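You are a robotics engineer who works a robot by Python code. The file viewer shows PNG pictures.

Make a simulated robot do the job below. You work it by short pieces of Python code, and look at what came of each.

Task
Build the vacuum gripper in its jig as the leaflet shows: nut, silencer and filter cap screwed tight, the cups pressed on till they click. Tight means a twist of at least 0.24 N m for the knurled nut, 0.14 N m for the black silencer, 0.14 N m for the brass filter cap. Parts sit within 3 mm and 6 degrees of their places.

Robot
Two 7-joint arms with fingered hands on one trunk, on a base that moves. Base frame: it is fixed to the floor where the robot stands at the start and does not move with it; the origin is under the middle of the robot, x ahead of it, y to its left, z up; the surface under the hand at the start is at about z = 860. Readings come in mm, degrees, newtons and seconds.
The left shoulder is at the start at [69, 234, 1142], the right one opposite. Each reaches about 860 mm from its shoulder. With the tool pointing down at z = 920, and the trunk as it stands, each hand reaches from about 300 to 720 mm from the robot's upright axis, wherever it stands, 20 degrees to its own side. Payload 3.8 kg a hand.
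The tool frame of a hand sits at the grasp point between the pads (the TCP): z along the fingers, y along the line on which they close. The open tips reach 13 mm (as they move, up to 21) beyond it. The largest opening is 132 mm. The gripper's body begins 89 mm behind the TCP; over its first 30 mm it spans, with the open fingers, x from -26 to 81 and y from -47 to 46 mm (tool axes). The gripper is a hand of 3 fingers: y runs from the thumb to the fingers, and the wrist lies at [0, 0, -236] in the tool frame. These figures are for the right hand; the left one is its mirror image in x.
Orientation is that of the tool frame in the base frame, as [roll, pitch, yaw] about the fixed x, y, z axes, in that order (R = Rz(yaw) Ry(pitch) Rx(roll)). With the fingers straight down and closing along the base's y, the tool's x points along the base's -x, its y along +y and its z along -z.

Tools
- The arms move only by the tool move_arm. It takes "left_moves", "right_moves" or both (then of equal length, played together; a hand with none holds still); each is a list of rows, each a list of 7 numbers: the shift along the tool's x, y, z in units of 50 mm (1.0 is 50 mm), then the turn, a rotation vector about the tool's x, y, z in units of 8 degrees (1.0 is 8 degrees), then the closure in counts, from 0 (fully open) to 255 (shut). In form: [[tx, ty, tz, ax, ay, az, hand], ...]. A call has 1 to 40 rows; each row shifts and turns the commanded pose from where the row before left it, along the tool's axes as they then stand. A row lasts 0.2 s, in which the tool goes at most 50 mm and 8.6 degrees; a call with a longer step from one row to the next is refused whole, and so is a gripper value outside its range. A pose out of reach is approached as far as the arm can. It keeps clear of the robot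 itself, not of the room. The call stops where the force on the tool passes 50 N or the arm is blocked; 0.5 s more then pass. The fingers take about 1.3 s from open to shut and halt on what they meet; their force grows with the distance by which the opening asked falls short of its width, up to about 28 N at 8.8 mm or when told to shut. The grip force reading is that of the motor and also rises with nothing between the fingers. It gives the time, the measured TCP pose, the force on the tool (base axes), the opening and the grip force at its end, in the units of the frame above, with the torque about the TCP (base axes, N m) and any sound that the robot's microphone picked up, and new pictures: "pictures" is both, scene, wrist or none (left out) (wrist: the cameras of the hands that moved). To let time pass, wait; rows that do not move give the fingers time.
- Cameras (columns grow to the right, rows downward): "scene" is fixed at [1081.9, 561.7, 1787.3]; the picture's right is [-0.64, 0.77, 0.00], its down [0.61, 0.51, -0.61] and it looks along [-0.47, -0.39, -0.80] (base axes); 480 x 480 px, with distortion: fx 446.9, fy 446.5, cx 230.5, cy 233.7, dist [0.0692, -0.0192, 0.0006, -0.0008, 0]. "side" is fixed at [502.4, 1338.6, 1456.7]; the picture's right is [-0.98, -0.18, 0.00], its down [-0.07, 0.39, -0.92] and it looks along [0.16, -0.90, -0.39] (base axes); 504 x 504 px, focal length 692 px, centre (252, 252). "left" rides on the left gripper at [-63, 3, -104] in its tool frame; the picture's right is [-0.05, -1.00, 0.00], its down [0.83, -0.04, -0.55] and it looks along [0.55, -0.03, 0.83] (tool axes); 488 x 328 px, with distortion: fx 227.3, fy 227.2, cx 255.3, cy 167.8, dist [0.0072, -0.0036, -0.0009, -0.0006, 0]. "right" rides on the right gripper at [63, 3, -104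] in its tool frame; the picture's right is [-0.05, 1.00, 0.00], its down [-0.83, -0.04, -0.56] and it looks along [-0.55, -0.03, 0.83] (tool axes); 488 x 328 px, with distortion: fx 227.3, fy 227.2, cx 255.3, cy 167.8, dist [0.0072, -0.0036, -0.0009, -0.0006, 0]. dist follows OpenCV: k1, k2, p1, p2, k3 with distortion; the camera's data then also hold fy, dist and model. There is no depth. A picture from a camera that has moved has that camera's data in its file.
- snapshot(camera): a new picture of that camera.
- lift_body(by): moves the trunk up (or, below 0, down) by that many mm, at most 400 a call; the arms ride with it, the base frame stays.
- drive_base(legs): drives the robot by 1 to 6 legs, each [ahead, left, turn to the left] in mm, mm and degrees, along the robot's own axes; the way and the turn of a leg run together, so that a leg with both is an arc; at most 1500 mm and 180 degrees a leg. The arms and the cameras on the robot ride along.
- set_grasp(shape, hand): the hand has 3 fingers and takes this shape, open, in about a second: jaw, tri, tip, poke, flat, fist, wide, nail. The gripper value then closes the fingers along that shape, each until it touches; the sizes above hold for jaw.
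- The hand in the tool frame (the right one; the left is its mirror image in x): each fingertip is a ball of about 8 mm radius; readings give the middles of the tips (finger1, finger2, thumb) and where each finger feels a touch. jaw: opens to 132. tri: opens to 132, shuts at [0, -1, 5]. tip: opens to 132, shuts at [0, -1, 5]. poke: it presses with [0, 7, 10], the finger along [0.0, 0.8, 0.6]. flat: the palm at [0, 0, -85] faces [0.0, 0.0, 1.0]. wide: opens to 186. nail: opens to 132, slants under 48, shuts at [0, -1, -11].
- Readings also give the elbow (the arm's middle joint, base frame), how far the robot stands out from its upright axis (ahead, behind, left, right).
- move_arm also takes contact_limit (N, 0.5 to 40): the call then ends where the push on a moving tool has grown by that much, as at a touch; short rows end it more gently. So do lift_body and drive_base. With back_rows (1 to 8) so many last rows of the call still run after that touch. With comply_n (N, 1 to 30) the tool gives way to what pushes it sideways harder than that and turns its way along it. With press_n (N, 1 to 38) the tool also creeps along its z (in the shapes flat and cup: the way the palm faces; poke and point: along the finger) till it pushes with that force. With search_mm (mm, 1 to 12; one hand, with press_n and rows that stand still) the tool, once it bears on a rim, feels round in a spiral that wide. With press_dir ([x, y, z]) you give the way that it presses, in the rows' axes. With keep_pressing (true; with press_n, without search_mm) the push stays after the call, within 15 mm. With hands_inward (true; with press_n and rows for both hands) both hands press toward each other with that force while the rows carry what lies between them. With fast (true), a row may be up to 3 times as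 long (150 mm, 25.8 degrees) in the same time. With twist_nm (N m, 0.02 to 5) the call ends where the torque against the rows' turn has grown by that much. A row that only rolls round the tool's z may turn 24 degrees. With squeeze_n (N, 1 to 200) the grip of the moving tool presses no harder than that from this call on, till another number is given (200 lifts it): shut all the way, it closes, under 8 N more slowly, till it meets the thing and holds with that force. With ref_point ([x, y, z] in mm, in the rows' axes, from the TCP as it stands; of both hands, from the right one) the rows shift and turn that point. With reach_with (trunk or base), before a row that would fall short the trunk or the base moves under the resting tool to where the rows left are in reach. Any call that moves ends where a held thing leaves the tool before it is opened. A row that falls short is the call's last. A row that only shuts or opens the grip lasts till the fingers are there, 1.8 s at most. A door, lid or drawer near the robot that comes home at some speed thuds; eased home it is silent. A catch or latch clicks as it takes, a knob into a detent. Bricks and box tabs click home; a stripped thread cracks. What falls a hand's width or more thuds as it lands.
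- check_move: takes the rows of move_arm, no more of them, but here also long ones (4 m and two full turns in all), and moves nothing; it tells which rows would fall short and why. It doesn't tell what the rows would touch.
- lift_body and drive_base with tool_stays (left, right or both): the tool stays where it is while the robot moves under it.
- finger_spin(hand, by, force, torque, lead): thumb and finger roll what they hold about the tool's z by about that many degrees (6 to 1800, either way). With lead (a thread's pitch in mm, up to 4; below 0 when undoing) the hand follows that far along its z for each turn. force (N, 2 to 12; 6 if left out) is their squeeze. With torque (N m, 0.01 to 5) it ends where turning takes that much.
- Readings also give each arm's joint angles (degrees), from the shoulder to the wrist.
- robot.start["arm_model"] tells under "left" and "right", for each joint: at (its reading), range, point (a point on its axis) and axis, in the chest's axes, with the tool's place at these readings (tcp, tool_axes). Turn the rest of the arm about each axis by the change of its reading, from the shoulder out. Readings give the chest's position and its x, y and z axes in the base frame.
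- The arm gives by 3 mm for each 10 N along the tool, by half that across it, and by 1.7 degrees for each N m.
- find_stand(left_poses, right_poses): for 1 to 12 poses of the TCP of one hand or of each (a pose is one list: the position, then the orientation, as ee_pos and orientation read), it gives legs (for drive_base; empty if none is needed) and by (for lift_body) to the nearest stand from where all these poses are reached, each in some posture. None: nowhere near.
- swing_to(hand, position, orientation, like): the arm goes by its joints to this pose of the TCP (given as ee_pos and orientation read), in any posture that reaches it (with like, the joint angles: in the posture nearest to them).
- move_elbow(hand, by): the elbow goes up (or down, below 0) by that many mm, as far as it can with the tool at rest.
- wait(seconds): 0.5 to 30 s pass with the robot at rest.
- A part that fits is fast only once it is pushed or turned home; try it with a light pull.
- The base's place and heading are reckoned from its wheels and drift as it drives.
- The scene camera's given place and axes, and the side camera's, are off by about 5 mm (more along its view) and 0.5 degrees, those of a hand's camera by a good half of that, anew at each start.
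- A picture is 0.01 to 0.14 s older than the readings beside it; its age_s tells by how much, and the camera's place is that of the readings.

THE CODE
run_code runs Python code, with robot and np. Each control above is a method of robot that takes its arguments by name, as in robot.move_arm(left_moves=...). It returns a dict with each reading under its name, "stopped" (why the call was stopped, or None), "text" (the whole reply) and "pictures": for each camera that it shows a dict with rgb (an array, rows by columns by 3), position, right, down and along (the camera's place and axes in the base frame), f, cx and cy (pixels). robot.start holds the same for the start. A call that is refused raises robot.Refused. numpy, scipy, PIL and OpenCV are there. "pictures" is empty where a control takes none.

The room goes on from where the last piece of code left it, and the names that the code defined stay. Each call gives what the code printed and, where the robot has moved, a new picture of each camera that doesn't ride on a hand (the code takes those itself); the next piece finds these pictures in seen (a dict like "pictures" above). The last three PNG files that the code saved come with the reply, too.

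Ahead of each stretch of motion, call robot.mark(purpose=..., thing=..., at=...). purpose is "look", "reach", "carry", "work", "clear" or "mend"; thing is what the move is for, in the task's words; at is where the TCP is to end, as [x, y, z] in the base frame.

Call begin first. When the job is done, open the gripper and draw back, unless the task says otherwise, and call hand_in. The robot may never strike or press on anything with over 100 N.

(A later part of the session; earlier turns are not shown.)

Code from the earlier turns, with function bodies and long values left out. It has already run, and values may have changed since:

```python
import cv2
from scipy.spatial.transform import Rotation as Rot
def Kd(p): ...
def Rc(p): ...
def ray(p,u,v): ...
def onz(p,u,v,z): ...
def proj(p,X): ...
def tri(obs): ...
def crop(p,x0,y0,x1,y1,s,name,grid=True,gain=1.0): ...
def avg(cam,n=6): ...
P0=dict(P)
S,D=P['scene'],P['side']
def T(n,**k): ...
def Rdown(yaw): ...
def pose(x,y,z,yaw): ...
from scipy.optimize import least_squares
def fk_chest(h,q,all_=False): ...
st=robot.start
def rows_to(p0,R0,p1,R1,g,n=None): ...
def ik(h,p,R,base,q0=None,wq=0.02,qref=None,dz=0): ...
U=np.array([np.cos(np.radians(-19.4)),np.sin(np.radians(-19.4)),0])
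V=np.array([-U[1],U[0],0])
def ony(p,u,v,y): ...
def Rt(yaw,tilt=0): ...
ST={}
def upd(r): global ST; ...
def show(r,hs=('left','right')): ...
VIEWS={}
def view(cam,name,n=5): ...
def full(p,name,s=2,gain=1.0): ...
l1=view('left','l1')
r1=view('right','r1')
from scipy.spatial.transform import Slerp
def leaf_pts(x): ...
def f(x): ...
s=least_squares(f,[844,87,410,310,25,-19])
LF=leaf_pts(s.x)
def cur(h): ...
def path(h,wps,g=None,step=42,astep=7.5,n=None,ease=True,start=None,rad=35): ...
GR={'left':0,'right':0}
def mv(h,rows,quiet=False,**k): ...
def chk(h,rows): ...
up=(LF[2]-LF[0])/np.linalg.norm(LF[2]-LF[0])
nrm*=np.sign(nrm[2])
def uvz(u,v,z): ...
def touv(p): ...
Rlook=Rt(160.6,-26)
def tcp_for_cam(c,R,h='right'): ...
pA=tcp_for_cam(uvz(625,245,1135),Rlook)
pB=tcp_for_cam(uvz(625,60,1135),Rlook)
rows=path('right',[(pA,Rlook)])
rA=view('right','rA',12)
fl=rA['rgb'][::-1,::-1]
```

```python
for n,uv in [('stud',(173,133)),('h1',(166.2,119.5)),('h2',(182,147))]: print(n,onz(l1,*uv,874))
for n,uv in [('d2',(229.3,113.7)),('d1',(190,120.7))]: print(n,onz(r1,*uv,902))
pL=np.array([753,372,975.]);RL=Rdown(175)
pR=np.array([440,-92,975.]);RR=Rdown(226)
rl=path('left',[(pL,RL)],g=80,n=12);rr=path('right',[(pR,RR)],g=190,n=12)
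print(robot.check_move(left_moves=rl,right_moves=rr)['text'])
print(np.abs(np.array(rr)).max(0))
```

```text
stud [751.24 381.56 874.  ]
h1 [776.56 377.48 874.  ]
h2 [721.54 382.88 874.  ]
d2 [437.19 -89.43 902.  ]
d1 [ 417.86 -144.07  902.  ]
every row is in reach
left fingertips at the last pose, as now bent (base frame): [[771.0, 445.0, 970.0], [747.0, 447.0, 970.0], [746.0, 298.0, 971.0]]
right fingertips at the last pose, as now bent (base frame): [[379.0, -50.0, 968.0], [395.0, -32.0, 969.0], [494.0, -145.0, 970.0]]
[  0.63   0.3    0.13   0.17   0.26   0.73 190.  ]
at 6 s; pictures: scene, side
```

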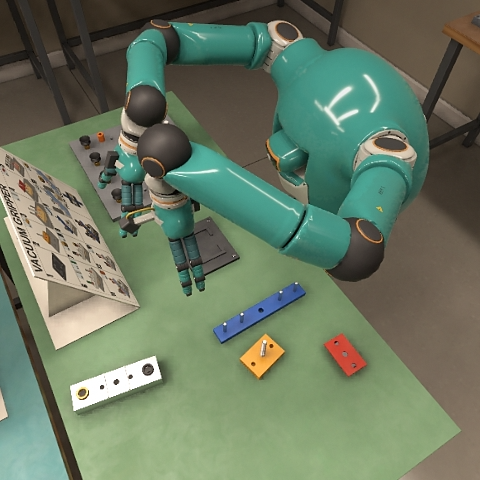

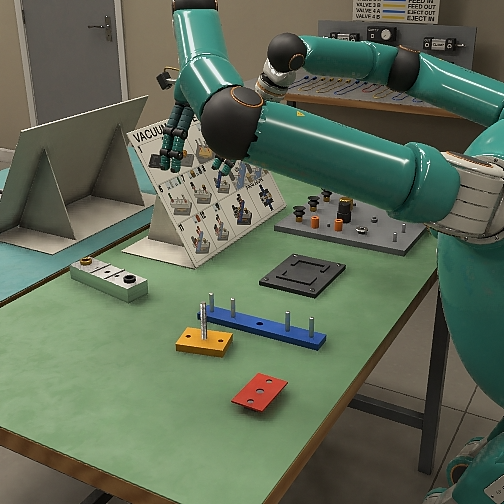

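```python
pL=np.array([750,379,975.]);pR=np.array([438,-90,975.])
robot.mark(purpose='reach',thing='yellow plate (left hand), dowel (right hand)',at=pL.tolist())
r=upd(robot.set_grasp(shape='tip',hand='right')); show(r,('right',))
rl=path('left',[(pL,RL)],g=80,n=12);rr=path('right',[(pR,RR)],g=190,n=12)
r=upd(robot.move_arm(left_moves=rl,right_moves=rr,pictures='none'));GR.update(left=80,right=190);show(r)
l2=view('left','l2');r2=view('right','r2');full(l2,'a.png',3);full(r2,'b.png',3,1.2)
```

```text
stopped: None | clock 6.5
right pos [765.3, -12.6, 1068.0] ori [-179.9, 25.9, 160.6] F [-1.0, -0.1, 0.5] M [0.0, 0.02, -0.03] w 132.1 g 0.1
   tips [[12.5, 73.7, 5.6], [-12.3, 73.5, 5.5], [-0.1, -75.5, 3.6]] q [122.2, 31.2, -70.1, 77.8, 79.0, -88.9, -24.1]
stopped: None | clock 9.4
left pos [751.3, 378.9, 974.3] ori [179.9, -0.1, 175.1] F [-0.9, -1.0, -0.6] M [0.01, -0.02, 0.0] w 90.0 g 0.1
   tips [[-12.2, 53.3, 5.3], [12.4, 52.4, 6.1], [-0.2, -53.6, 3.6]] q [96.1, 106.5, -72.2, 116.4, -74.4, 85.5, -35.2]
right pos [438.2, -90.7, 974.2] ori [-179.9, 0.2, -133.8] F [-0.7, -0.5, -0.6] M [0.0, 0.02, 0.0] w 32.6 g 0.1
   tips [[11.5, 24.2, 5.9], [-12.6, 24.4, 4.8], [-0.4, -26.3, 4.0]] q [100.7, 71.3, -59.0, 136.9, 104.7, -93.6, -73.0]
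   extra {"left joints allow a turn about the tool's z of": [130.0, -200.0], "right joints allow a turn about the tool's z of": [250.0, -100.0]}
at 9 s; pictures: scene, side, a.png, b.png
```

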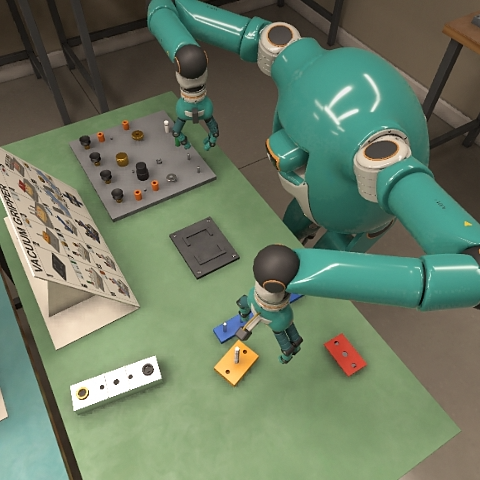

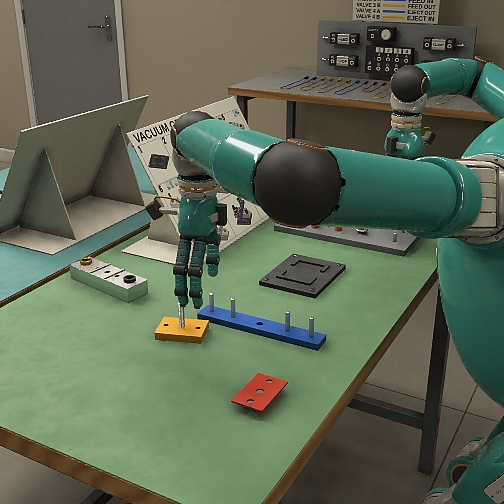

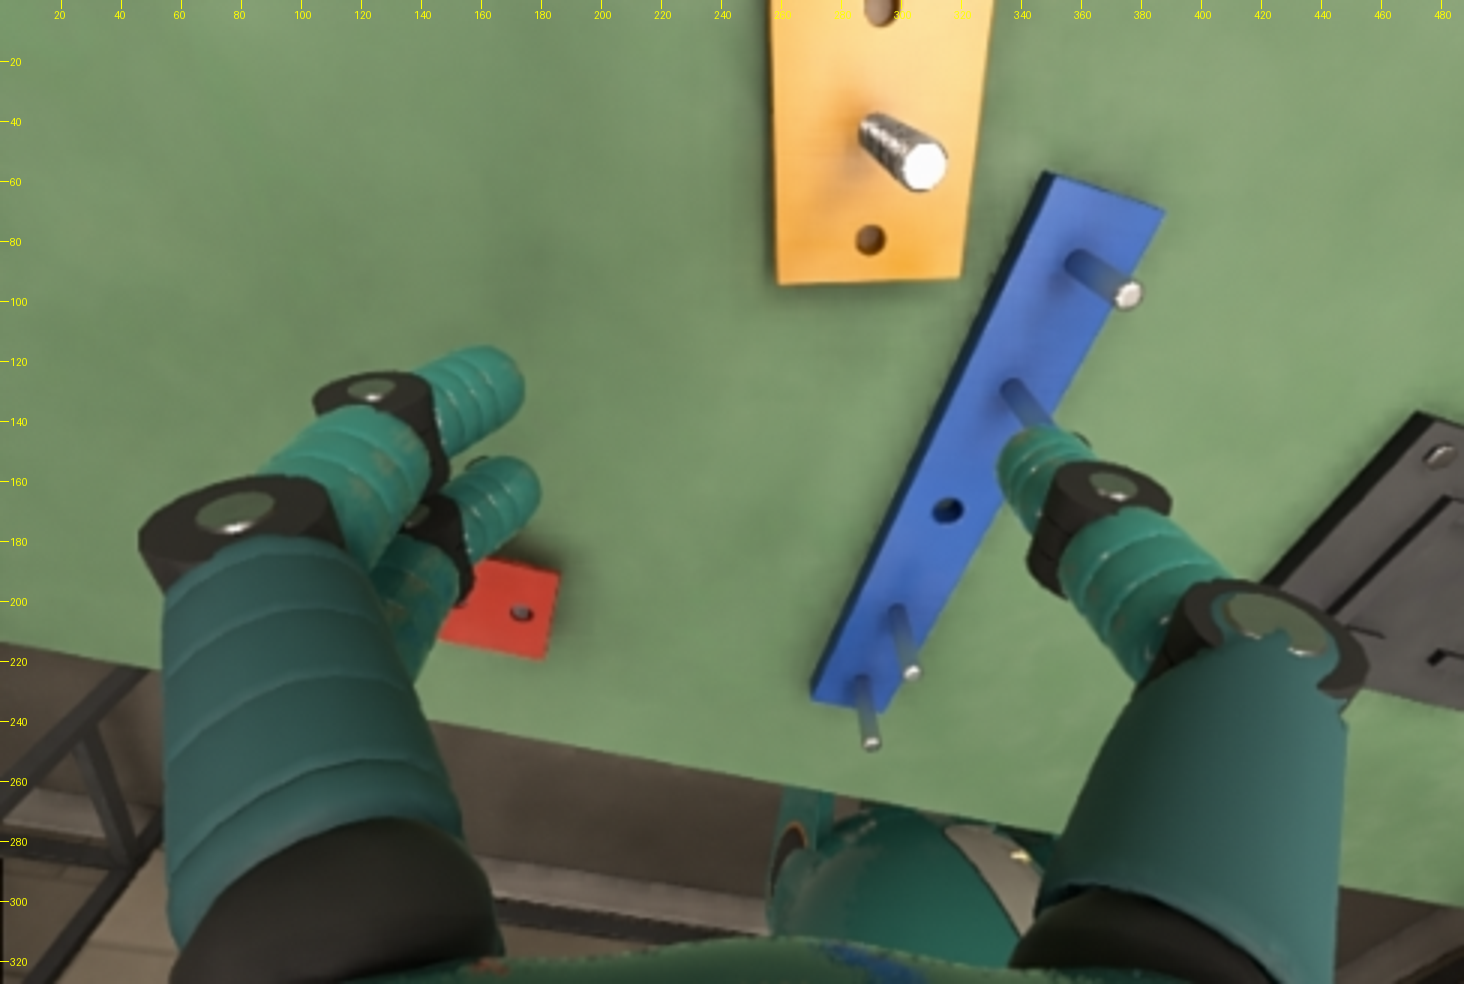

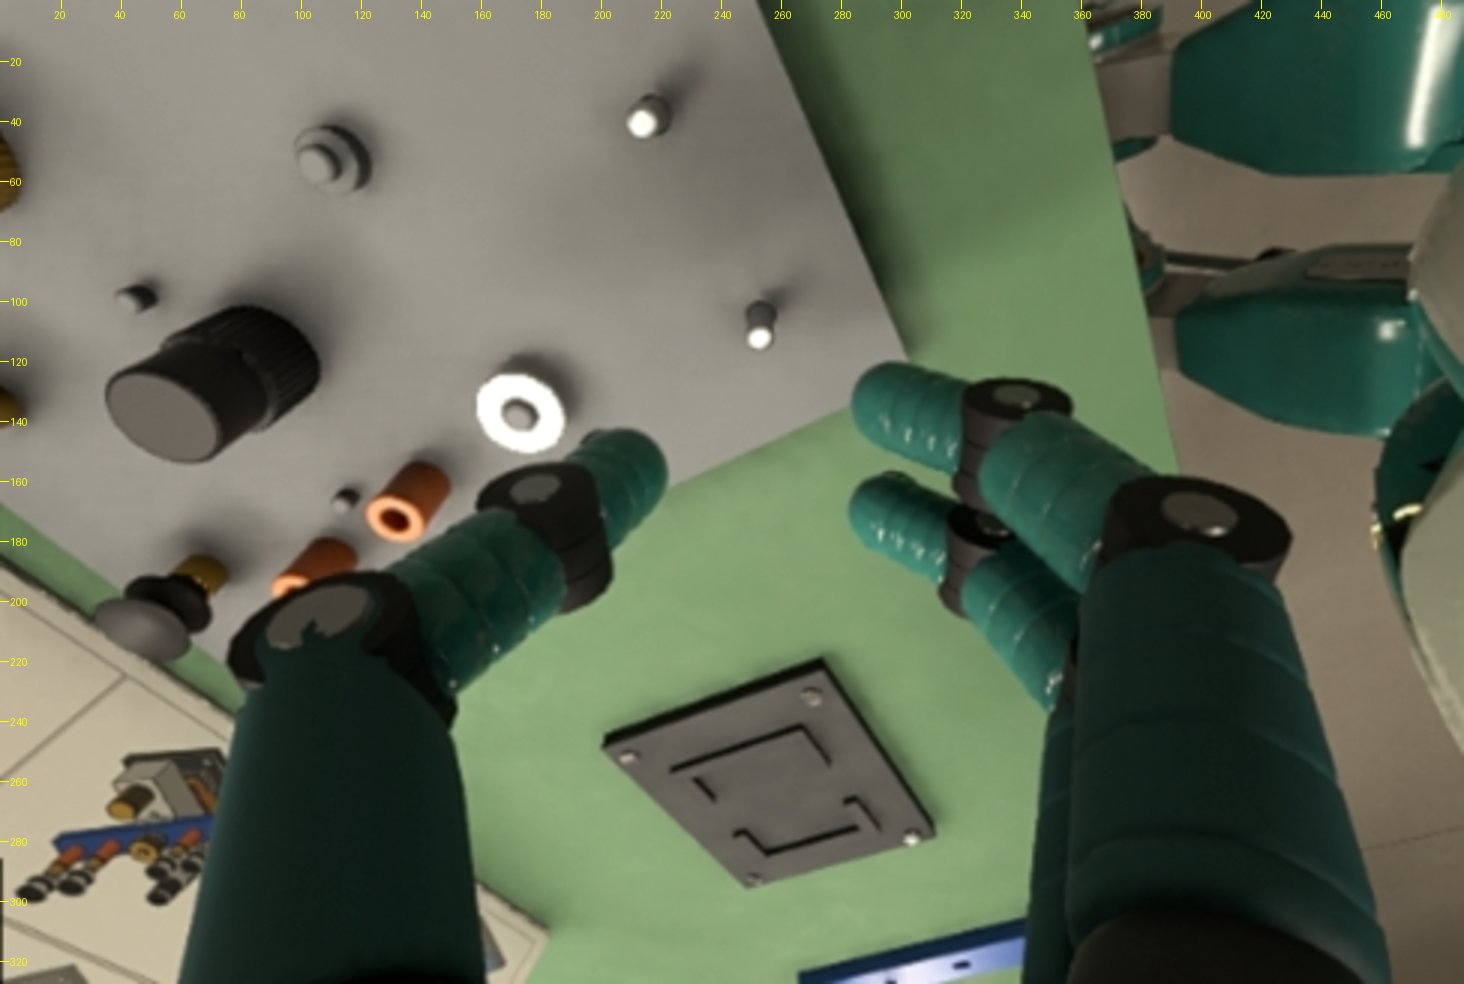

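```python
for k,p in VIEWS.items():
    R=Rot.from_euler('xyz',p['ori'],degrees=True)
    print(k,R.inv().apply(p['position']-p['tcp']),(R.inv()*Rot.from_matrix(Rc(p))).as_euler('xyz',degrees=True))
for i in range(4):
    q=robot.snapshot(camera='right')['pictures']['right']; print(q['position'],q['along'].tolist(),q['age_s'])
for n,uv in [('h1',(292.5,2)),('h2',(289.2,79.3)),('c',(258.5,94)),('c',(319,92))]: print(n,onz(l2,*uv,874))
print(r['text'])
crop(r2,200,90,380,220,7,'a.png',gain=1.4); crop(l2,240,0,400,120,8,'b.png')
```

```text
l1 [ -62.1     3.47 -104.8 ] [-33.74  -0.04 -93.12]
r1 [  64.28    2.26 -103.7 ] [-33.67   0.01  93.  ]
rA [  64.64    2.47 -105.12] [-33.72   0.02  92.92]
l2 [ -63.6     3.14 -104.51] [-33.6    0.16 -92.94]
r2 [  62.92    3.55 -105.73] [-33.73   0.07  93.06]
[ 391.7 -133.8 1079.7] [0.4075, 0.3816, -0.8297] 0.028
[ 391.7 -133.8 1079.7] [0.4075, 0.3816, -0.8297] 0.028
[ 391.7 -133.8 1079.7] [0.4075, 0.3816, -0.8297] 0.028
[ 391.7 -133.8 1079.7] [0.4075, 0.3816, -0.8297] 0.028
h1 [822.39 348.86 874.  ]
h2 [768.93 348.65 874.  ]
c [757.4  375.32 874.  ]
c [757.27 321.77 874.  ]
clock: 9.4
left_ee_pos: [751.3, 378.9, 974.3]
left_orientation: [179.9, -0.1, 175.1]
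left_ft_force: [-0.9, -1.0, -0.6]
left_moment: [0.01, -0.02, 0.0]
left_gripper_width: 90.0
left_grip_force: 0.1
left_shape: jaw
left_fingertips: [[-12.2, 53.3, 5.3], [12.4, 52.4, 6.1], [-0.2, -53.6, 3.6]]
left_joint angles: [96.1, 106.5, -72.2, 116.4, -74.4, 85.5, -35.2]
left_elbow: [577.8, 622.6, 1226.3]
right_ee_pos: [438.2, -90.7, 974.2]
right_orientation: [-179.9, 0.2, -133.8]
right_ft_force: [-0.7, -0.5, -0.6]
right_moment: [0.0, 0.02, 0.0]
right_gripper_width: 32.6
right_grip_force: 0.1
right_shape: tip
right_fingertips: [[11.5, 24.2, 5.9], [-12.6, 24.4, 4.8], [-0.4, -26.3, 4.0]]
right_joint angles: [100.7, 71.3, -59.0, 136.9, 104.7, -93.6, -73.0]
right_elbow: [278.1, -341.9, 1184.6]
left joints allow a turn about the tool's z of: [130.0, -200.0]
right joints allow a turn about the tool's z of: [250.0, -100.0]
trunk travel left (down, up): [-425.0, 57.0]
robot x, y, heading: [211.3, 198.4, -27.1]
stands out: [482.0, 280.0, 615.0, 520.0]
chest position: [233.8, 188.8, 1128.7]
chest axes: [[0.839, -0.4241, -0.3408], [0.4511, 0.8925, 0.0], [0.3042, -0.1537, 0.9401]]
at 9 s; pictures: a.png, b.png
```

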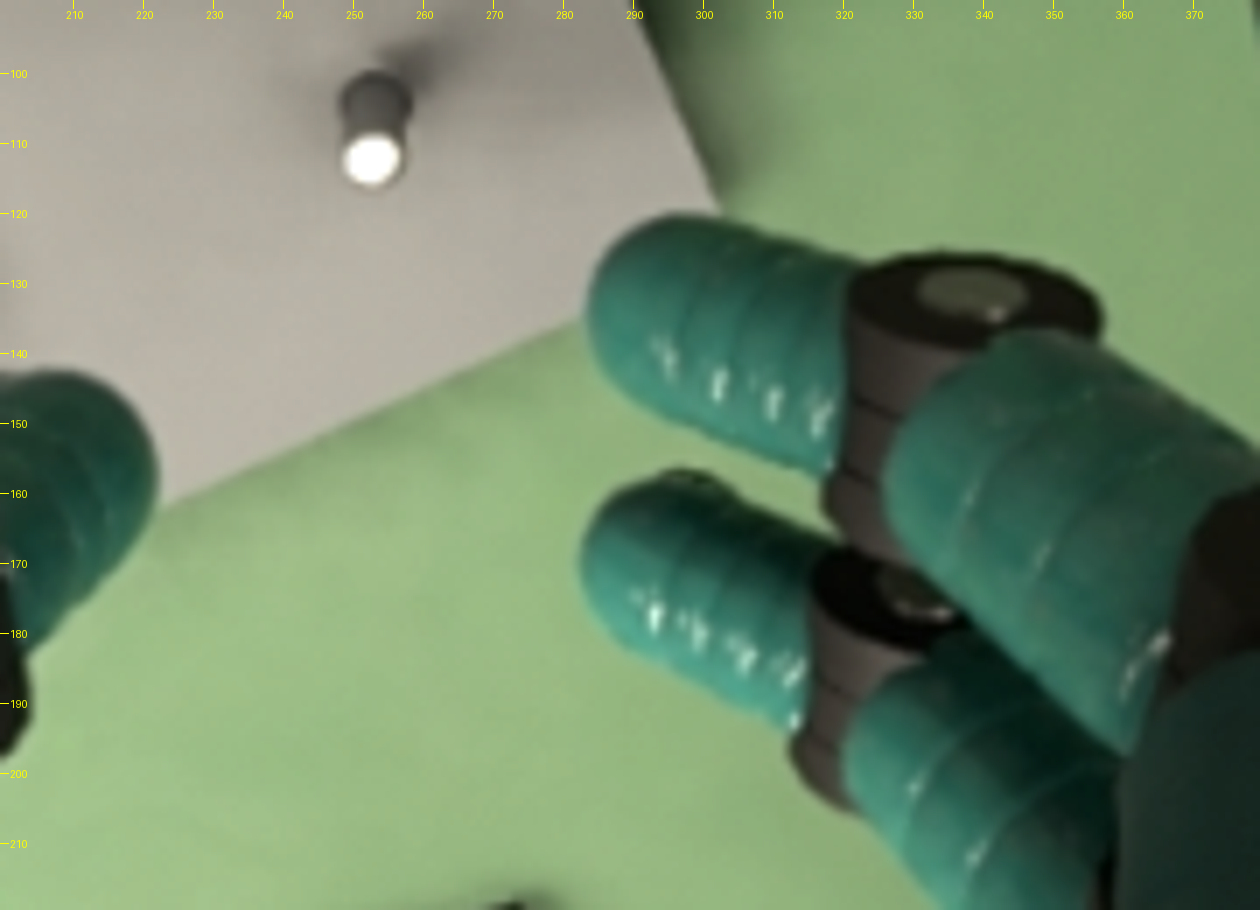

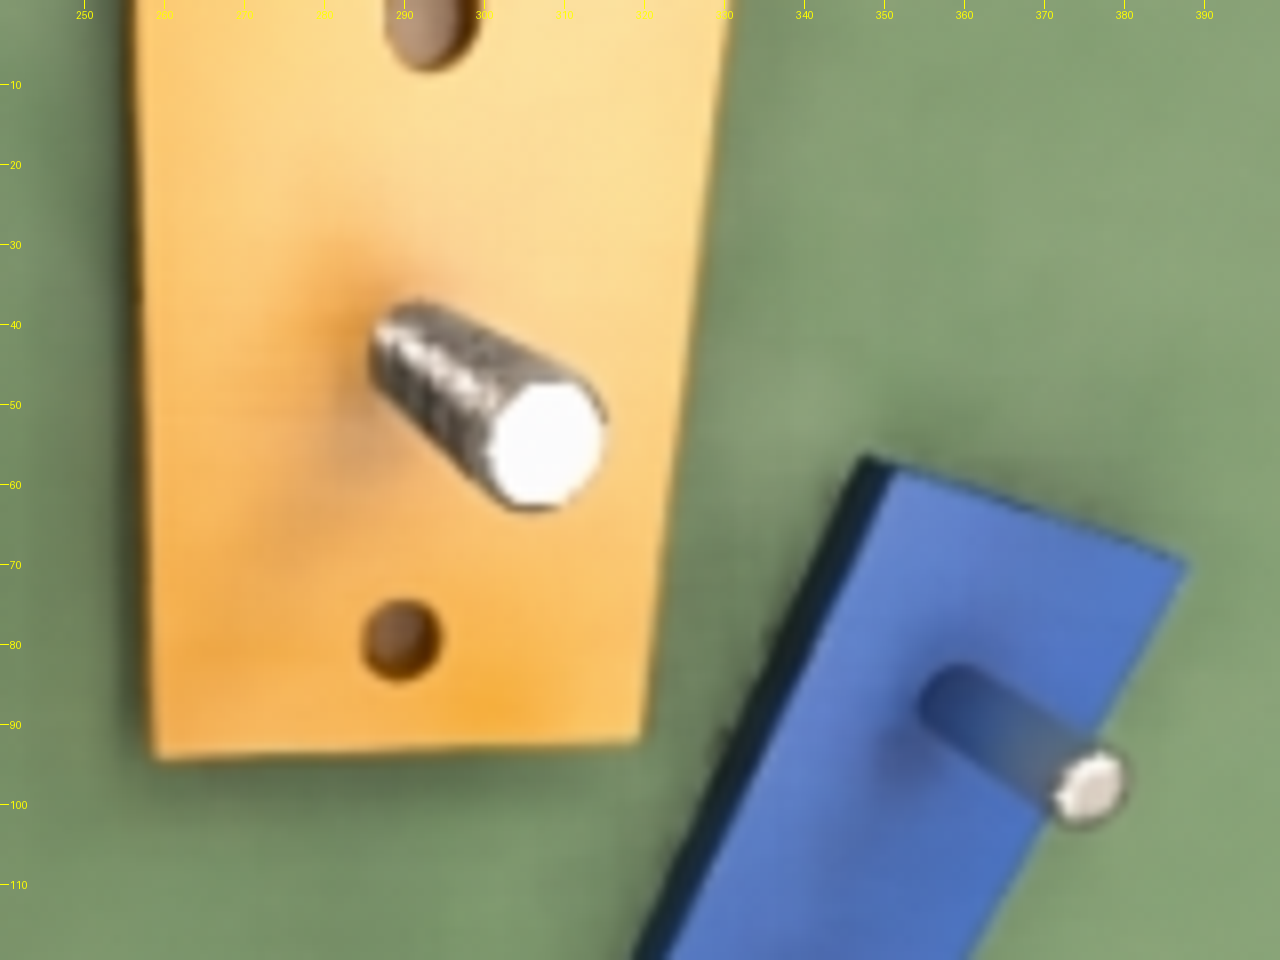

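```python
from scipy.ndimage import map_coordinates, gaussian_filter
from PIL import ImageDraw
def undist_rays(p,uv):
    K,d=Kd(p); x=cv2.undistortPoints(np.array(uv,float).reshape(-1,1,2),K,d).reshape(-1,2)
    r=np.c_[x,np.ones(len(x))]@Rc(p).T; return r/np.linalg.norm(r,axis=1)[:,None]
def onzs(p,uv,z):
    r=undist_rays(p,uv);o=np.array(p['position'],float); return o+r*((z-o[2])/r[:,2])[:,None]
def edge_search(p,uv,nr,w=2.5,sign=0,ch=None):
    im=p['rgb'].astype(float)
    if ch is not None: im=ch(im)[...,None]
    s=np.arange(-w-1,w+1.01,0.1); out=[];st=[]
    for q,n in zip(uv,nr):
        t=np.array([-n[1],n[0]])
        prof=0
        for o in(-.5,0,.5):
            xy=q+o*t+s[:,None]*n
            prof=prof+np.stack([map_coordinates(im[...,c],[xy[:,1],xy[:,0]],order=1,mode='nearest') for c in range(im.shape[2])],1)/3
        g=gaussian_filter(prof,(6,0),order=(1,0))*10
        m=np.linalg.norm(g,axis=1) if sign==0 else np.maximum(sign*g.sum(1),0)
        m[:10]=0;m[-10:]=0; i=m.argmax()
        inside=(1<q[0]<im.shape[1]-2) and (1<q[1]<im.shape[0]-2)
        out.append(q+s[i]*n); st.append(m[i]*(10<i<len(s)-11)*inside)
    return np.array(out),np.array(st)
DBG=[]
def circ_uv(p,u,v,r,z,w=2.0,sign=0,ch=None,arc=(0,360),fixr=False,it=3,ret3=False):
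    C=onz(p,u,v,z)
    for k in range(it):
        a=np.radians(np.linspace(arc[0],arc[1],40,endpoint=False)); dirs=np.c_[np.cos(a),np.sin(a),0*a]
        uv=proj(p,C+r*dirs); tn=proj(p,C+r*dirs+0.1*np.c_[-dirs[:,1],dirs[:,0],0*a])-uv
        nr=np.c_[tn[:,1],-tn[:,0]];nr/=np.linalg.norm(nr,axis=1)[:,None]
        nr*=np.sign(((uv-proj(p,C))*nr).sum(1))[:,None]
        e,stg=edge_search(p,uv,nr,w if k==0 else min(w,1.3),sign,ch); ok=stg>0.2*np.median(stg[stg>0])
        X=onzs(p,e[ok],z); sc=np.linalg.norm(C-p['position'])/p['f']
        s=least_squares(lambda x:np.r_[(np.linalg.norm(X[:,:2]-x[:2],axis=1)-x[2])/sc,(x[2]-r)*(100 if fixr else 0.001)],[C[0],C[1],r],loss='cauchy',f_scale=0.3)
        C=np.array([s.x[0],s.x[1],z]); r=s.x[2]
    DBG.append((id(p['rgb']),e[ok]))
    c=proj(p,C)[0]
    return (C,r,np.median(np.abs(s.fun))) if ret3 else (c,r,np.median(np.abs(s.fun)))
def line_uv(p,a,b,w=2.0,sign=0,ch=None,n=24,t0=.08,t1=.92):
    a=np.array(a,float);b=np.array(b,float);t=np.linspace(t0,t1,n)[:,None];d=(b-a)/np.linalg.norm(b-a);nr=np.tile([-d[1],d[0]],(n,1))
    e,stg=edge_search(p,a+t*(b-a),nr,w,sign,ch); ok=stg>0.3*np.median(stg[stg>0]); e=e[ok]
    r=undist_rays(p,e); N=np.linalg.svd(r)[2][2]
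    for k in range(8):
        wv=1/np.sqrt(1+((r@N)*p['f']/0.25)**2); N=np.linalg.svd(r*wv[:,None])[2][2]
    DBG.append((id(p['rgb']),e)); return N
def corner(p,N1,N2):
    d=np.cross(N1,N2); d*=np.sign(d@p['along']); return proj(p,p['position']+d/np.linalg.norm(d)*200)[0]
def dbg(p,x0,y0,x1,y1,s,name,gain=1.0,pts=None,lines=None):
    im=crop(p,x0,y0,x1,y1,s,name,gain=gain);d=ImageDraw.Draw(im)
    f=lambda q:((q[0]-x0+.5)*s,(q[1]-y0+.5)*s)
    for i,e in DBG:
        if i==id(p['rgb']):
            for q in e: X,Y=f(q); d.ellipse([X-1,Y-1,X+1,Y+1],fill=(255,0,255))
    if pts is not None:
        for q in pts: X,Y=f(q); d.line([X-5,Y,X+5,Y],fill=(255,0,0)); d.line([X,Y-5,X,Y+5],fill=(255,0,0))
    if lines is not None:
        for L in lines: d.line([f(q) for q in L],fill=(0,255,255))
    im.save(name)
for k,c in [('R0','right'),('L0','left')]:
    p=P0[c];p.update(cam=c,tcp=np.array(st[c+'_ee_pos']),ori=np.array(st[c+'_orientation']),tips=np.array(st[c+'_fingertips']),pre=True);VIEWS[k]=p
VIEWS['S']=S;S['cam']='scene';VIEWS['D']=D;D['cam']='side'
crop(r2,185,205,325,305,10,'a.png',gain=1.3);crop(l1,295,85,415,175,10,'b.png',gain=1.2);crop(r1,320,90,445,190,10,'c.png',gain=1.3)
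```

```text
at 9 s; pictures: a.png, b.png, c.png
```

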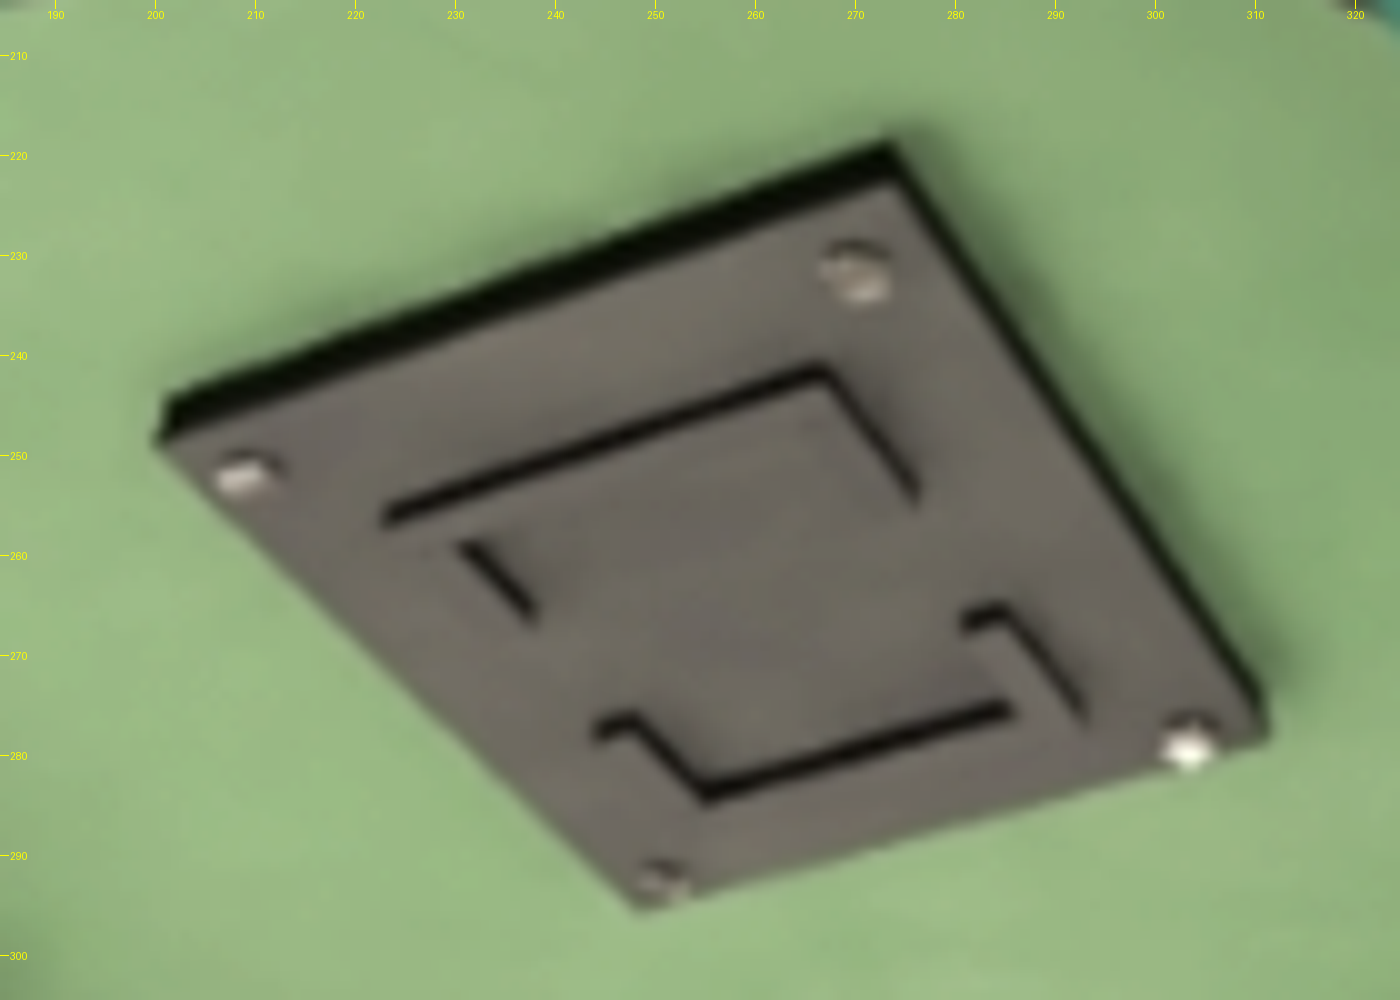

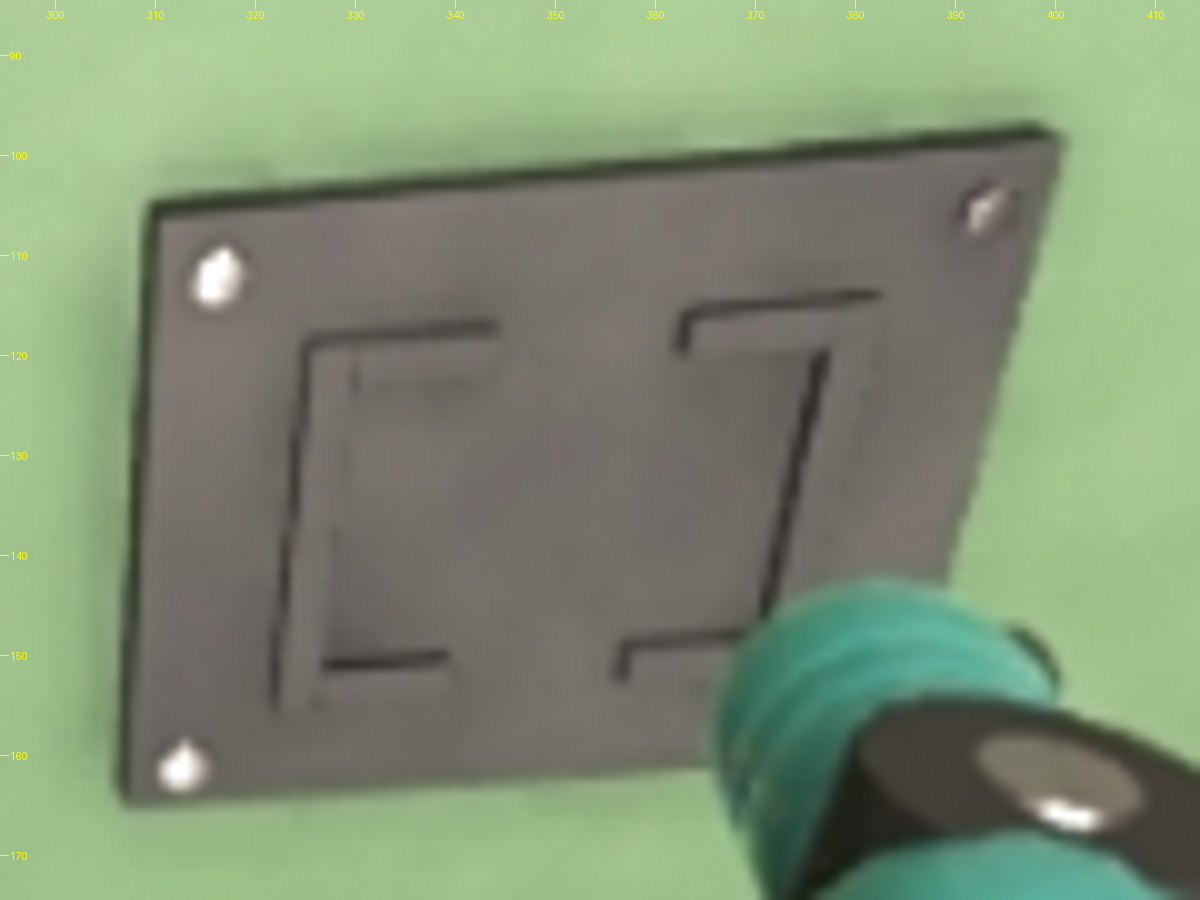

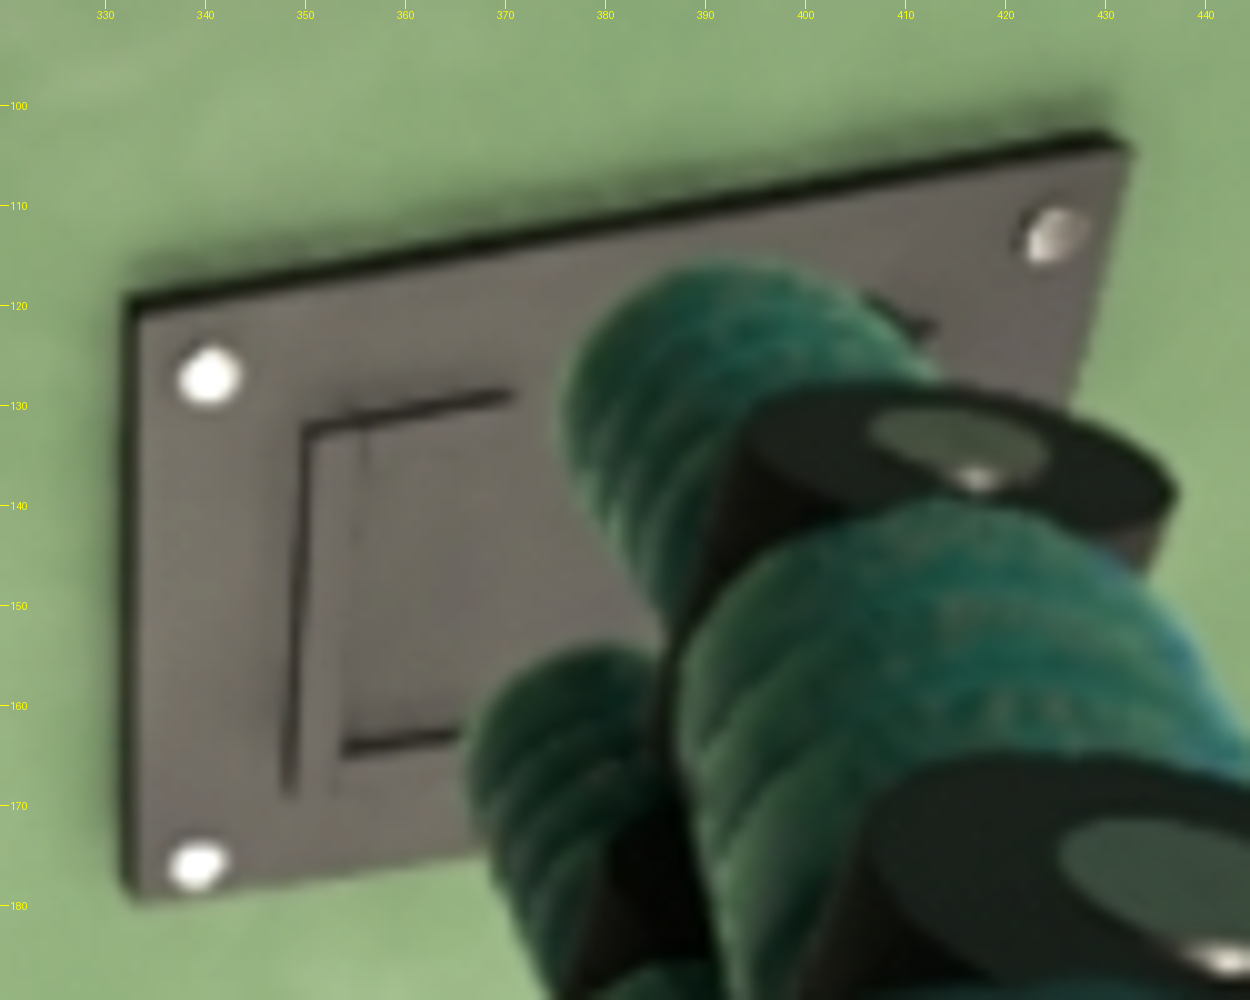

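```python
OBS=[] # view, name, u, v, sigma
def ob(view,name,u,v,s=0.4): 
    global OBS
    OBS=[o for o in OBS if not(o[0]==view and o[1]==name)]+[(view,name,float(u),float(v),s)]
def obc(view,name,u,v,r,z,s=0.25,**k):
    c,rr,e=circ_uv(VIEWS[view],u,v,r,z,**k); print(view,name,c,'d',(c-[u,v]),'r %.2f e %.2f'%(rr,e)); ob(view,name,*c,s)
for v_,n,u,v in [('r2','jA',273.3,223),('r2','jD',199.7,249),('r2','jC',248.2,295.7),('r2','jB',311.5,278.3),('l1','jC',310.4,106.3),('l1','jD',401,99),('l1','jB',307.7,165.1),
  ('r1','jA',333.3,121.3),('r1','jB',433,104.3),('r1','jD',333,180),('S','jA',208.8,216),('S','jB',238.9,256),('S','jC',196.5,277),('S','jD',168.5,234.5),('D','jA',345.3,264),('D','jB',314,292.5),('D','jC',258.5,280),('D','jD',293,253)]: ob(v_,n,u,v)
DBG.clear()
for v_,n,u,v,r_,z in [('r1','d2',229.3,113.7,3,902),('r1','d1',190,120.7,3,902),('r2','d2',252.5,112.2,3.2,902),('r2','d1',213.2,40.7,3.2,902),('R0','d1',244.2,165.5,3,902),('R0','d2',278.2,173.6,3,902),
   ('r1','washer',235.2,157.6,12.5,891),('r2','washer',172.8,136.9,12.5,891),('R0','washer',258.6,202.1,12.5,891),
   ('r1','sil',214,203,13,922),('r2','sil',53.5,138,13,922),('R0','sil',224.3,232.4,13,922),
   ('r1','cap',180,212.7,16,906),('R0','cap',183.3,226.5,16,906),('r1','sp1',246.2,186,4,903),('r2','sp1',131,172,4,903),('R0','sp1',255.2,226.3,4,903),
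   ('r1','sp2',256.3,207.5,4,903),('R0','sp2',251.9,243.7,4,903),('r1','white',96.7,140.6,7.5,918),('R0','white',154.5,149,7.5,918),('r1','green',141,132.7,6.5,918),('R0','green',200.7,160.2,6.5,918),('R0','nut',146.7,183.6,5,897),
   ('l1','bh',228.7,155.7,5.5,873),('l2','bh',314.8,169.5,5.5,873),('l1','p4',216.5,114.7,3.3,908),('l2','p4',375.5,97.8,3.3,908),('l1','p3',221.6,139.7,3.3,908),
   ('l1','p2',231.7,188.5,3.3,908),('l2','p2',303,223.6,3.3,908),('l1','p1',235.2,205.2,3.3,908),('l2','p1',289.3,247.2,3.3,908),('l1','g1',166.8,200,4.5,873),('l2','g1',173,203.5,4.5,873),('L0','p1',192.7,10.2,3.3,908)]:
    obc(v_,n,u,v,r_,z)
for n,a,b in [('white',(165.5,121.5),(422,198)),('green',(176.2,134.5),(413.3,207)),('d1',(187.8,153.5),(403.3,223)),('d2',(197.7,166.3),(394.5,232)),('nut',(136.7,133.6),(387.5,198.5)),('washer',(171,177),(361.3,228)),('cap',(121.2,156),(345.5,198.5)),('sil',(140.3,165),(343.7,203.5)),('sp1',(154,182),(338,219.7)),('sp2',(137,191.5),(314.5,216.7)),('sp3',(99.7,133.3),(356,185)),('sp4',(124.3,121.5),(390.8,187.6)),
 ('p1',(295.7,282.5),(311,317)),('p2',(280.3,291.5),(287,311.2)),('p3',(241.4,313.7),(232.2,298)),('p4',(224.3,323.6),(210.5,292.7)),('bh',(260.2,309.6),(259,322.8)),('g1',(335.8,342.5),(268.3,380.3)),('g2',(344.2,353.5),(259.3,390.3)),('g3',(353.2,364.8),(249.7,400.3)),
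 ('wbr',(81.8,392.3),(85.3,259)),('wbk',(147.5,369),(129,277)),('wh',(115.8,381.4),(106.6,271.2)),('cup1',(116.5,192.5),(298.7,207)),('cup2',(105,173.5),(313.2,197)),('cup3',(94.2,155.3),(326.2,188)),('cup4',(84,138.5),(338.6,179.3))]:
    ob('S',n,*a,0.5);ob('D',n,*b,0.5)
obc('rA','wh',487-43.1,327-226.3,5.5,890)
dbg(r1,80,70,290,240,6,'a.png',1.2);dbg(r2,20,20,280,200,5,'b.png',1.2)
```

```text
r1 d2 [229.74 113.84] d [0.44 0.14] r 2.72 e 0.10
r1 d1 [190.51 120.75] d [0.51 0.05] r 2.92 e 0.23
r2 d2 [252.67 112.29] d [0.17 0.09] r 2.72 e 0.13
r2 d1 [213.7   40.85] d [0.5  0.15] r 2.65 e 0.16
R0 d1 [244.32 165.66] d [0.12 0.16] r 2.79 e 0.11
R0 d2 [278.18 173.74] d [-0.02  0.14] r 2.85 e 0.10
r1 washer [235.69 158.1 ] d [0.49 0.5 ] r 13.25 e 0.11
r2 washer [173.01 137.78] d [0.21 0.88] r 13.22 e 0.10
R0 washer [258.76 202.53] d [0.16 0.43] r 13.67 e 0.13
r1 sil [214.34 203.73] d [0.34 0.73] r 13.27 e 0.12
r2 sil [ 53.8  139.64] d [0.3  1.64] r 12.92 e 0.13
R0 sil [224.4  232.86] d [0.1  0.46] r 13.23 e 0.13
r1 cap [179.67 213.16] d [-0.33  0.46] r 14.78 e 0.14
R0 cap [183.53 226.66] d [0.23 0.16] r 14.71 e 0.14
r1 sp1 [246.59 186.48] d [0.39 0.48] r 3.73 e 0.01
r2 sp1 [131.17 172.95] d [0.17 0.95] r 4.39 e 0.02
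R0 sp1 [255.27 226.62] d [0.07 0.32] r 3.55 e 0.01
r1 sp2 [256.97 207.79] d [0.67 0.29] r 3.65 e 0.01
R0 sp2 [252.06 243.96] d [0.16 0.26] r 3.65 e 0.01
r1 white [ 96.86 141.32] d [0.16 0.72] r 6.65 e 0.14
R0 white [154.69 149.44] d [0.19 0.44] r 6.54 e 0.11
r1 green [140.82 133.02] d [-0.18  0.32] r 6.57 e 0.09
R0 green [200.51 160.73] d [-0.19  0.53] r 6.43 e 0.13
R0 nut [146.95 184.04] d [0.25 0.44] r 4.89 e 0.08
l1 bh [229.27 156.1 ] d [0.57 0.4 ] r 5.49 e 0.01
l2 bh [315.45 169.87] d [0.65 0.37] r 5.53 e 0.08
l1 p4 [216.85 115.05] d [0.35 0.35] r 2.99 e 0.19
l2 p4 [375.73  97.96] d [0.23 0.16] r 2.82 e 0.08
l1 p3 [221.95 139.99] d [0.35 0.29] r 2.88 e 0.13
l1 p2 [232.18 188.82] d [0.48 0.32] r 2.92 e 0.15
l2 p2 [303.71 222.98] d [ 0.71 -0.62] r 1.97 e 0.13
l1 p1 [235.52 205.44] d [0.32 0.24] r 2.77 e 0.16
l2 p1 [290.17 246.74] d [ 0.87 -0.46] r 2.16 e 0.05
l1 g1 [167.09 199.42] d [ 0.29 -0.58] r 3.07 e 0.02
l2 g1 [173.3  204.25] d [0.3  0.75] r 4.59 e 0.12
L0 p1 [191.93   9.8 ] d [-0.77 -0.4 ] r 3.10 e 0.07
rA wh [444.29 101.02] d [0.39 0.32] r 5.13 e 0.09
at 9 s; pictures: a.png, b.png
```

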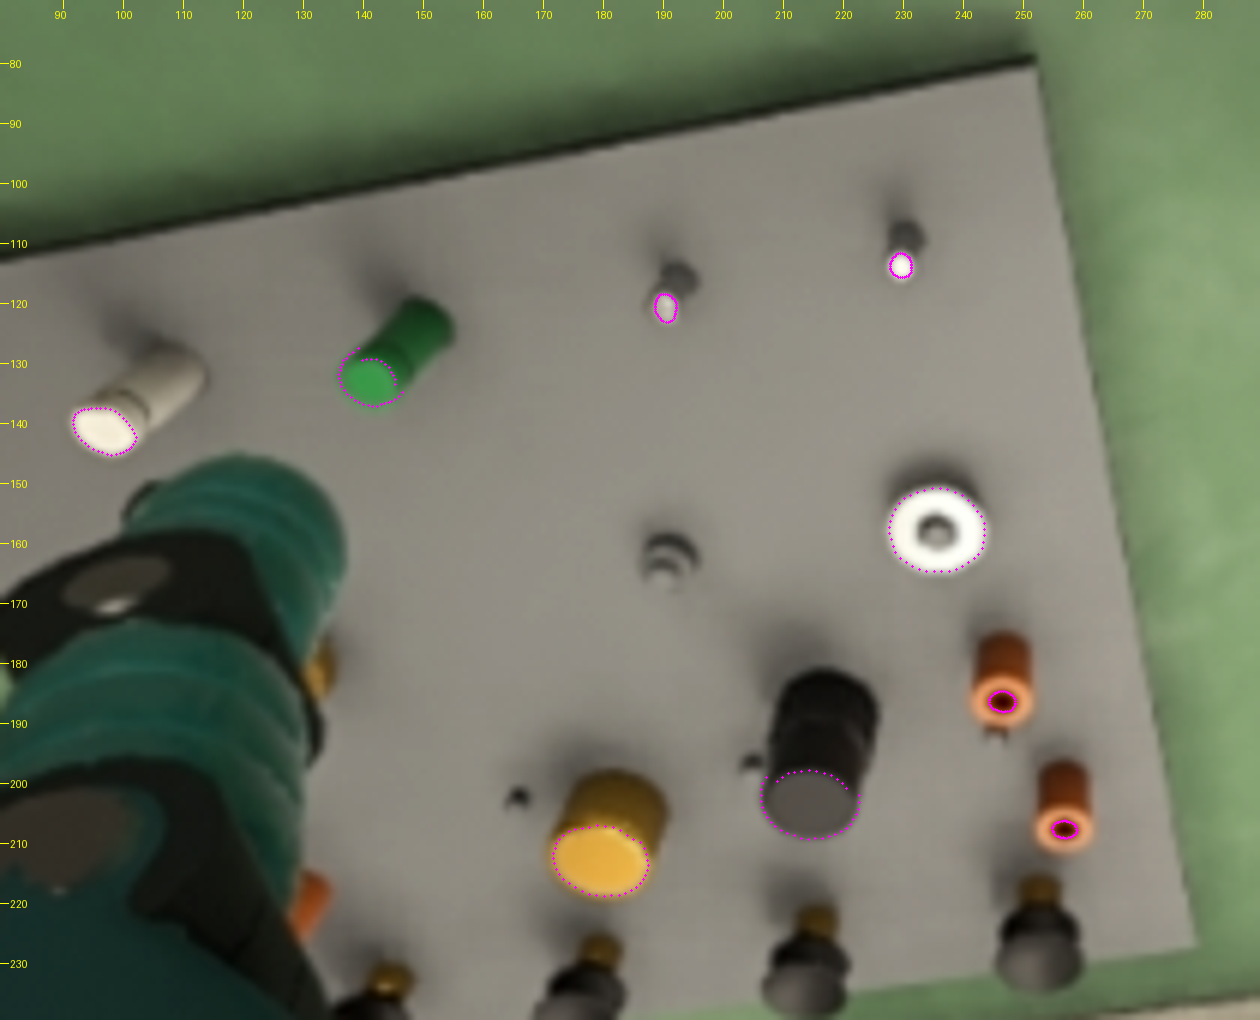

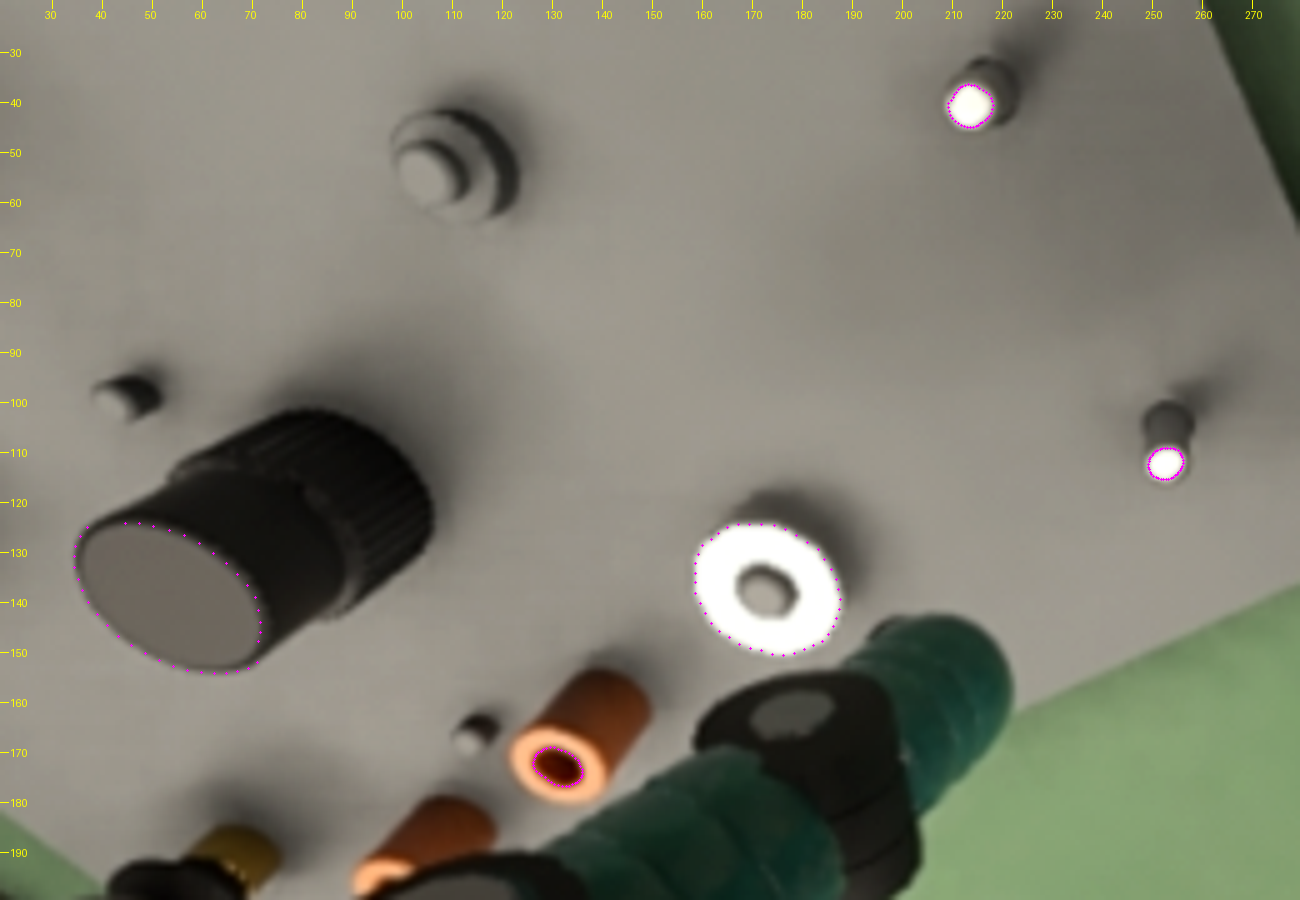

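```python
TIPOBS=[]
def tipfit(vn,i,a0,a1,w=6,add=True):
    p=VIEWS[vn];R=Rot.from_euler('xyz',p['ori'],degrees=True); q=cal(vn) if 'CAL' in globals() else p
    tip=np.array(p['tips'][i],float); tip[0]=np.round(tip[0]/12)*12
    C=p['tcp']+R.apply(tip); d=np.linalg.norm(C-q['position']); c=(C-q['position'])/d; ang=np.arcsin(8/d)
    for k in range(4):
        e1=q['right']-c*(q['right']@c);e1/=np.linalg.norm(e1);e2=np.cross(c,e1)
        a=np.radians(np.linspace(a0,a1,30)); dirs=np.cos(ang)*c+np.sin(ang)*(np.cos(a)[:,None]*e1+np.sin(a)[:,None]*e2)
        uv=proj(q,q['position']+dirs*100);cu=proj(q,q['position']+c*100)[0];nr=uv-cu;nr/=np.linalg.norm(nr,axis=1)[:,None]
        e,stg=edge_search(q,uv,nr,w if k==0 else 2);ok=stg>0.2*np.median(stg);r=undist_rays(q,e[ok])
        def f(x):
            cc=c+x[0]*e1+x[1]*e2;cc/=np.linalg.norm(cc); return np.r_[(np.arccos(r@cc)-x[2])*227,(x[2]-np.arcsin(8/d))*227*0.3]
        s=least_squares(f,[0,0,ang],loss='cauchy',f_scale=.3);c=c+s.x[0]*e1+s.x[1]*e2;c/=np.linalg.norm(c);ang=s.x[2]
    cu=proj(q,q['position']+c*100)[0];DBG.append((id(p['rgb']),e[ok]))
    print(vn,i,cu,'pred',proj(q,C)[0],'r %.2f'%(np.sin(ang)*d),'e %.2f'%np.median(abs(s.fun)))
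    if add: TIPOBS.append((vn,tip,cu))
DBG.clear()
tipfit('r2',0,120,270);tipfit('r2',1,120,250);tipfit('r2',2,-90,40)
tipfit('r1',0,160,290);tipfit('r1',1,160,280);tipfit('r1',2,-110,10)
tipfit('l2',0,-100,50);tipfit('l2',1,-70,50);tipfit('l2',2,150,280)
tipfit('l1',0,-110,20);tipfit('l1',1,-80,20);tipfit('l1',2,170,290)
dbg(r2,180,100,330,200,8,'a.png',1.4);dbg(l2,130,100,380,200,5,'b.png',1.1)
```

```text
r2 0 [297.41 134.29] pred [299.08 128.87] r 7.50 e 0.10
r2 1 [295.06 170.12] pred [297.51 167.63] r 7.39 e 0.09
r2 2 [206.86 157.4 ] pred [207.68 154.67] r 8.39 e 0.09
r1 0 [401.18 131.91] pred [398.38 128.56] r 11.36 e 0.24
r1 1 [380.99 167.14] pred [385.71 167.29] r 7.58 e 0.09
r1 2 [120.08 160.56] pred [122.03 162.92] r 8.36 e 0.08
l2 0 [160.29 128.49] pred [153.23 129.5 ] r 7.10 e 0.09
l2 1 [166.97 163.52] pred [163.49 167.19] r 7.20 e 0.09
l2 2 [346.74 155.91] pred [350.45 159.57] r 7.93 e 0.10
l1 0 [121.81 126.3 ] pred [113.27 124.1 ] r 6.73 e 0.08
l1 1 [131.05 163.02] pred [126.49 162.82] r 7.51 e 0.07
l1 2 [381.94 156.42] pred [388.63 158.07] r 7.96 e 0.10
at 9 s; pictures: a.png, b.png
```

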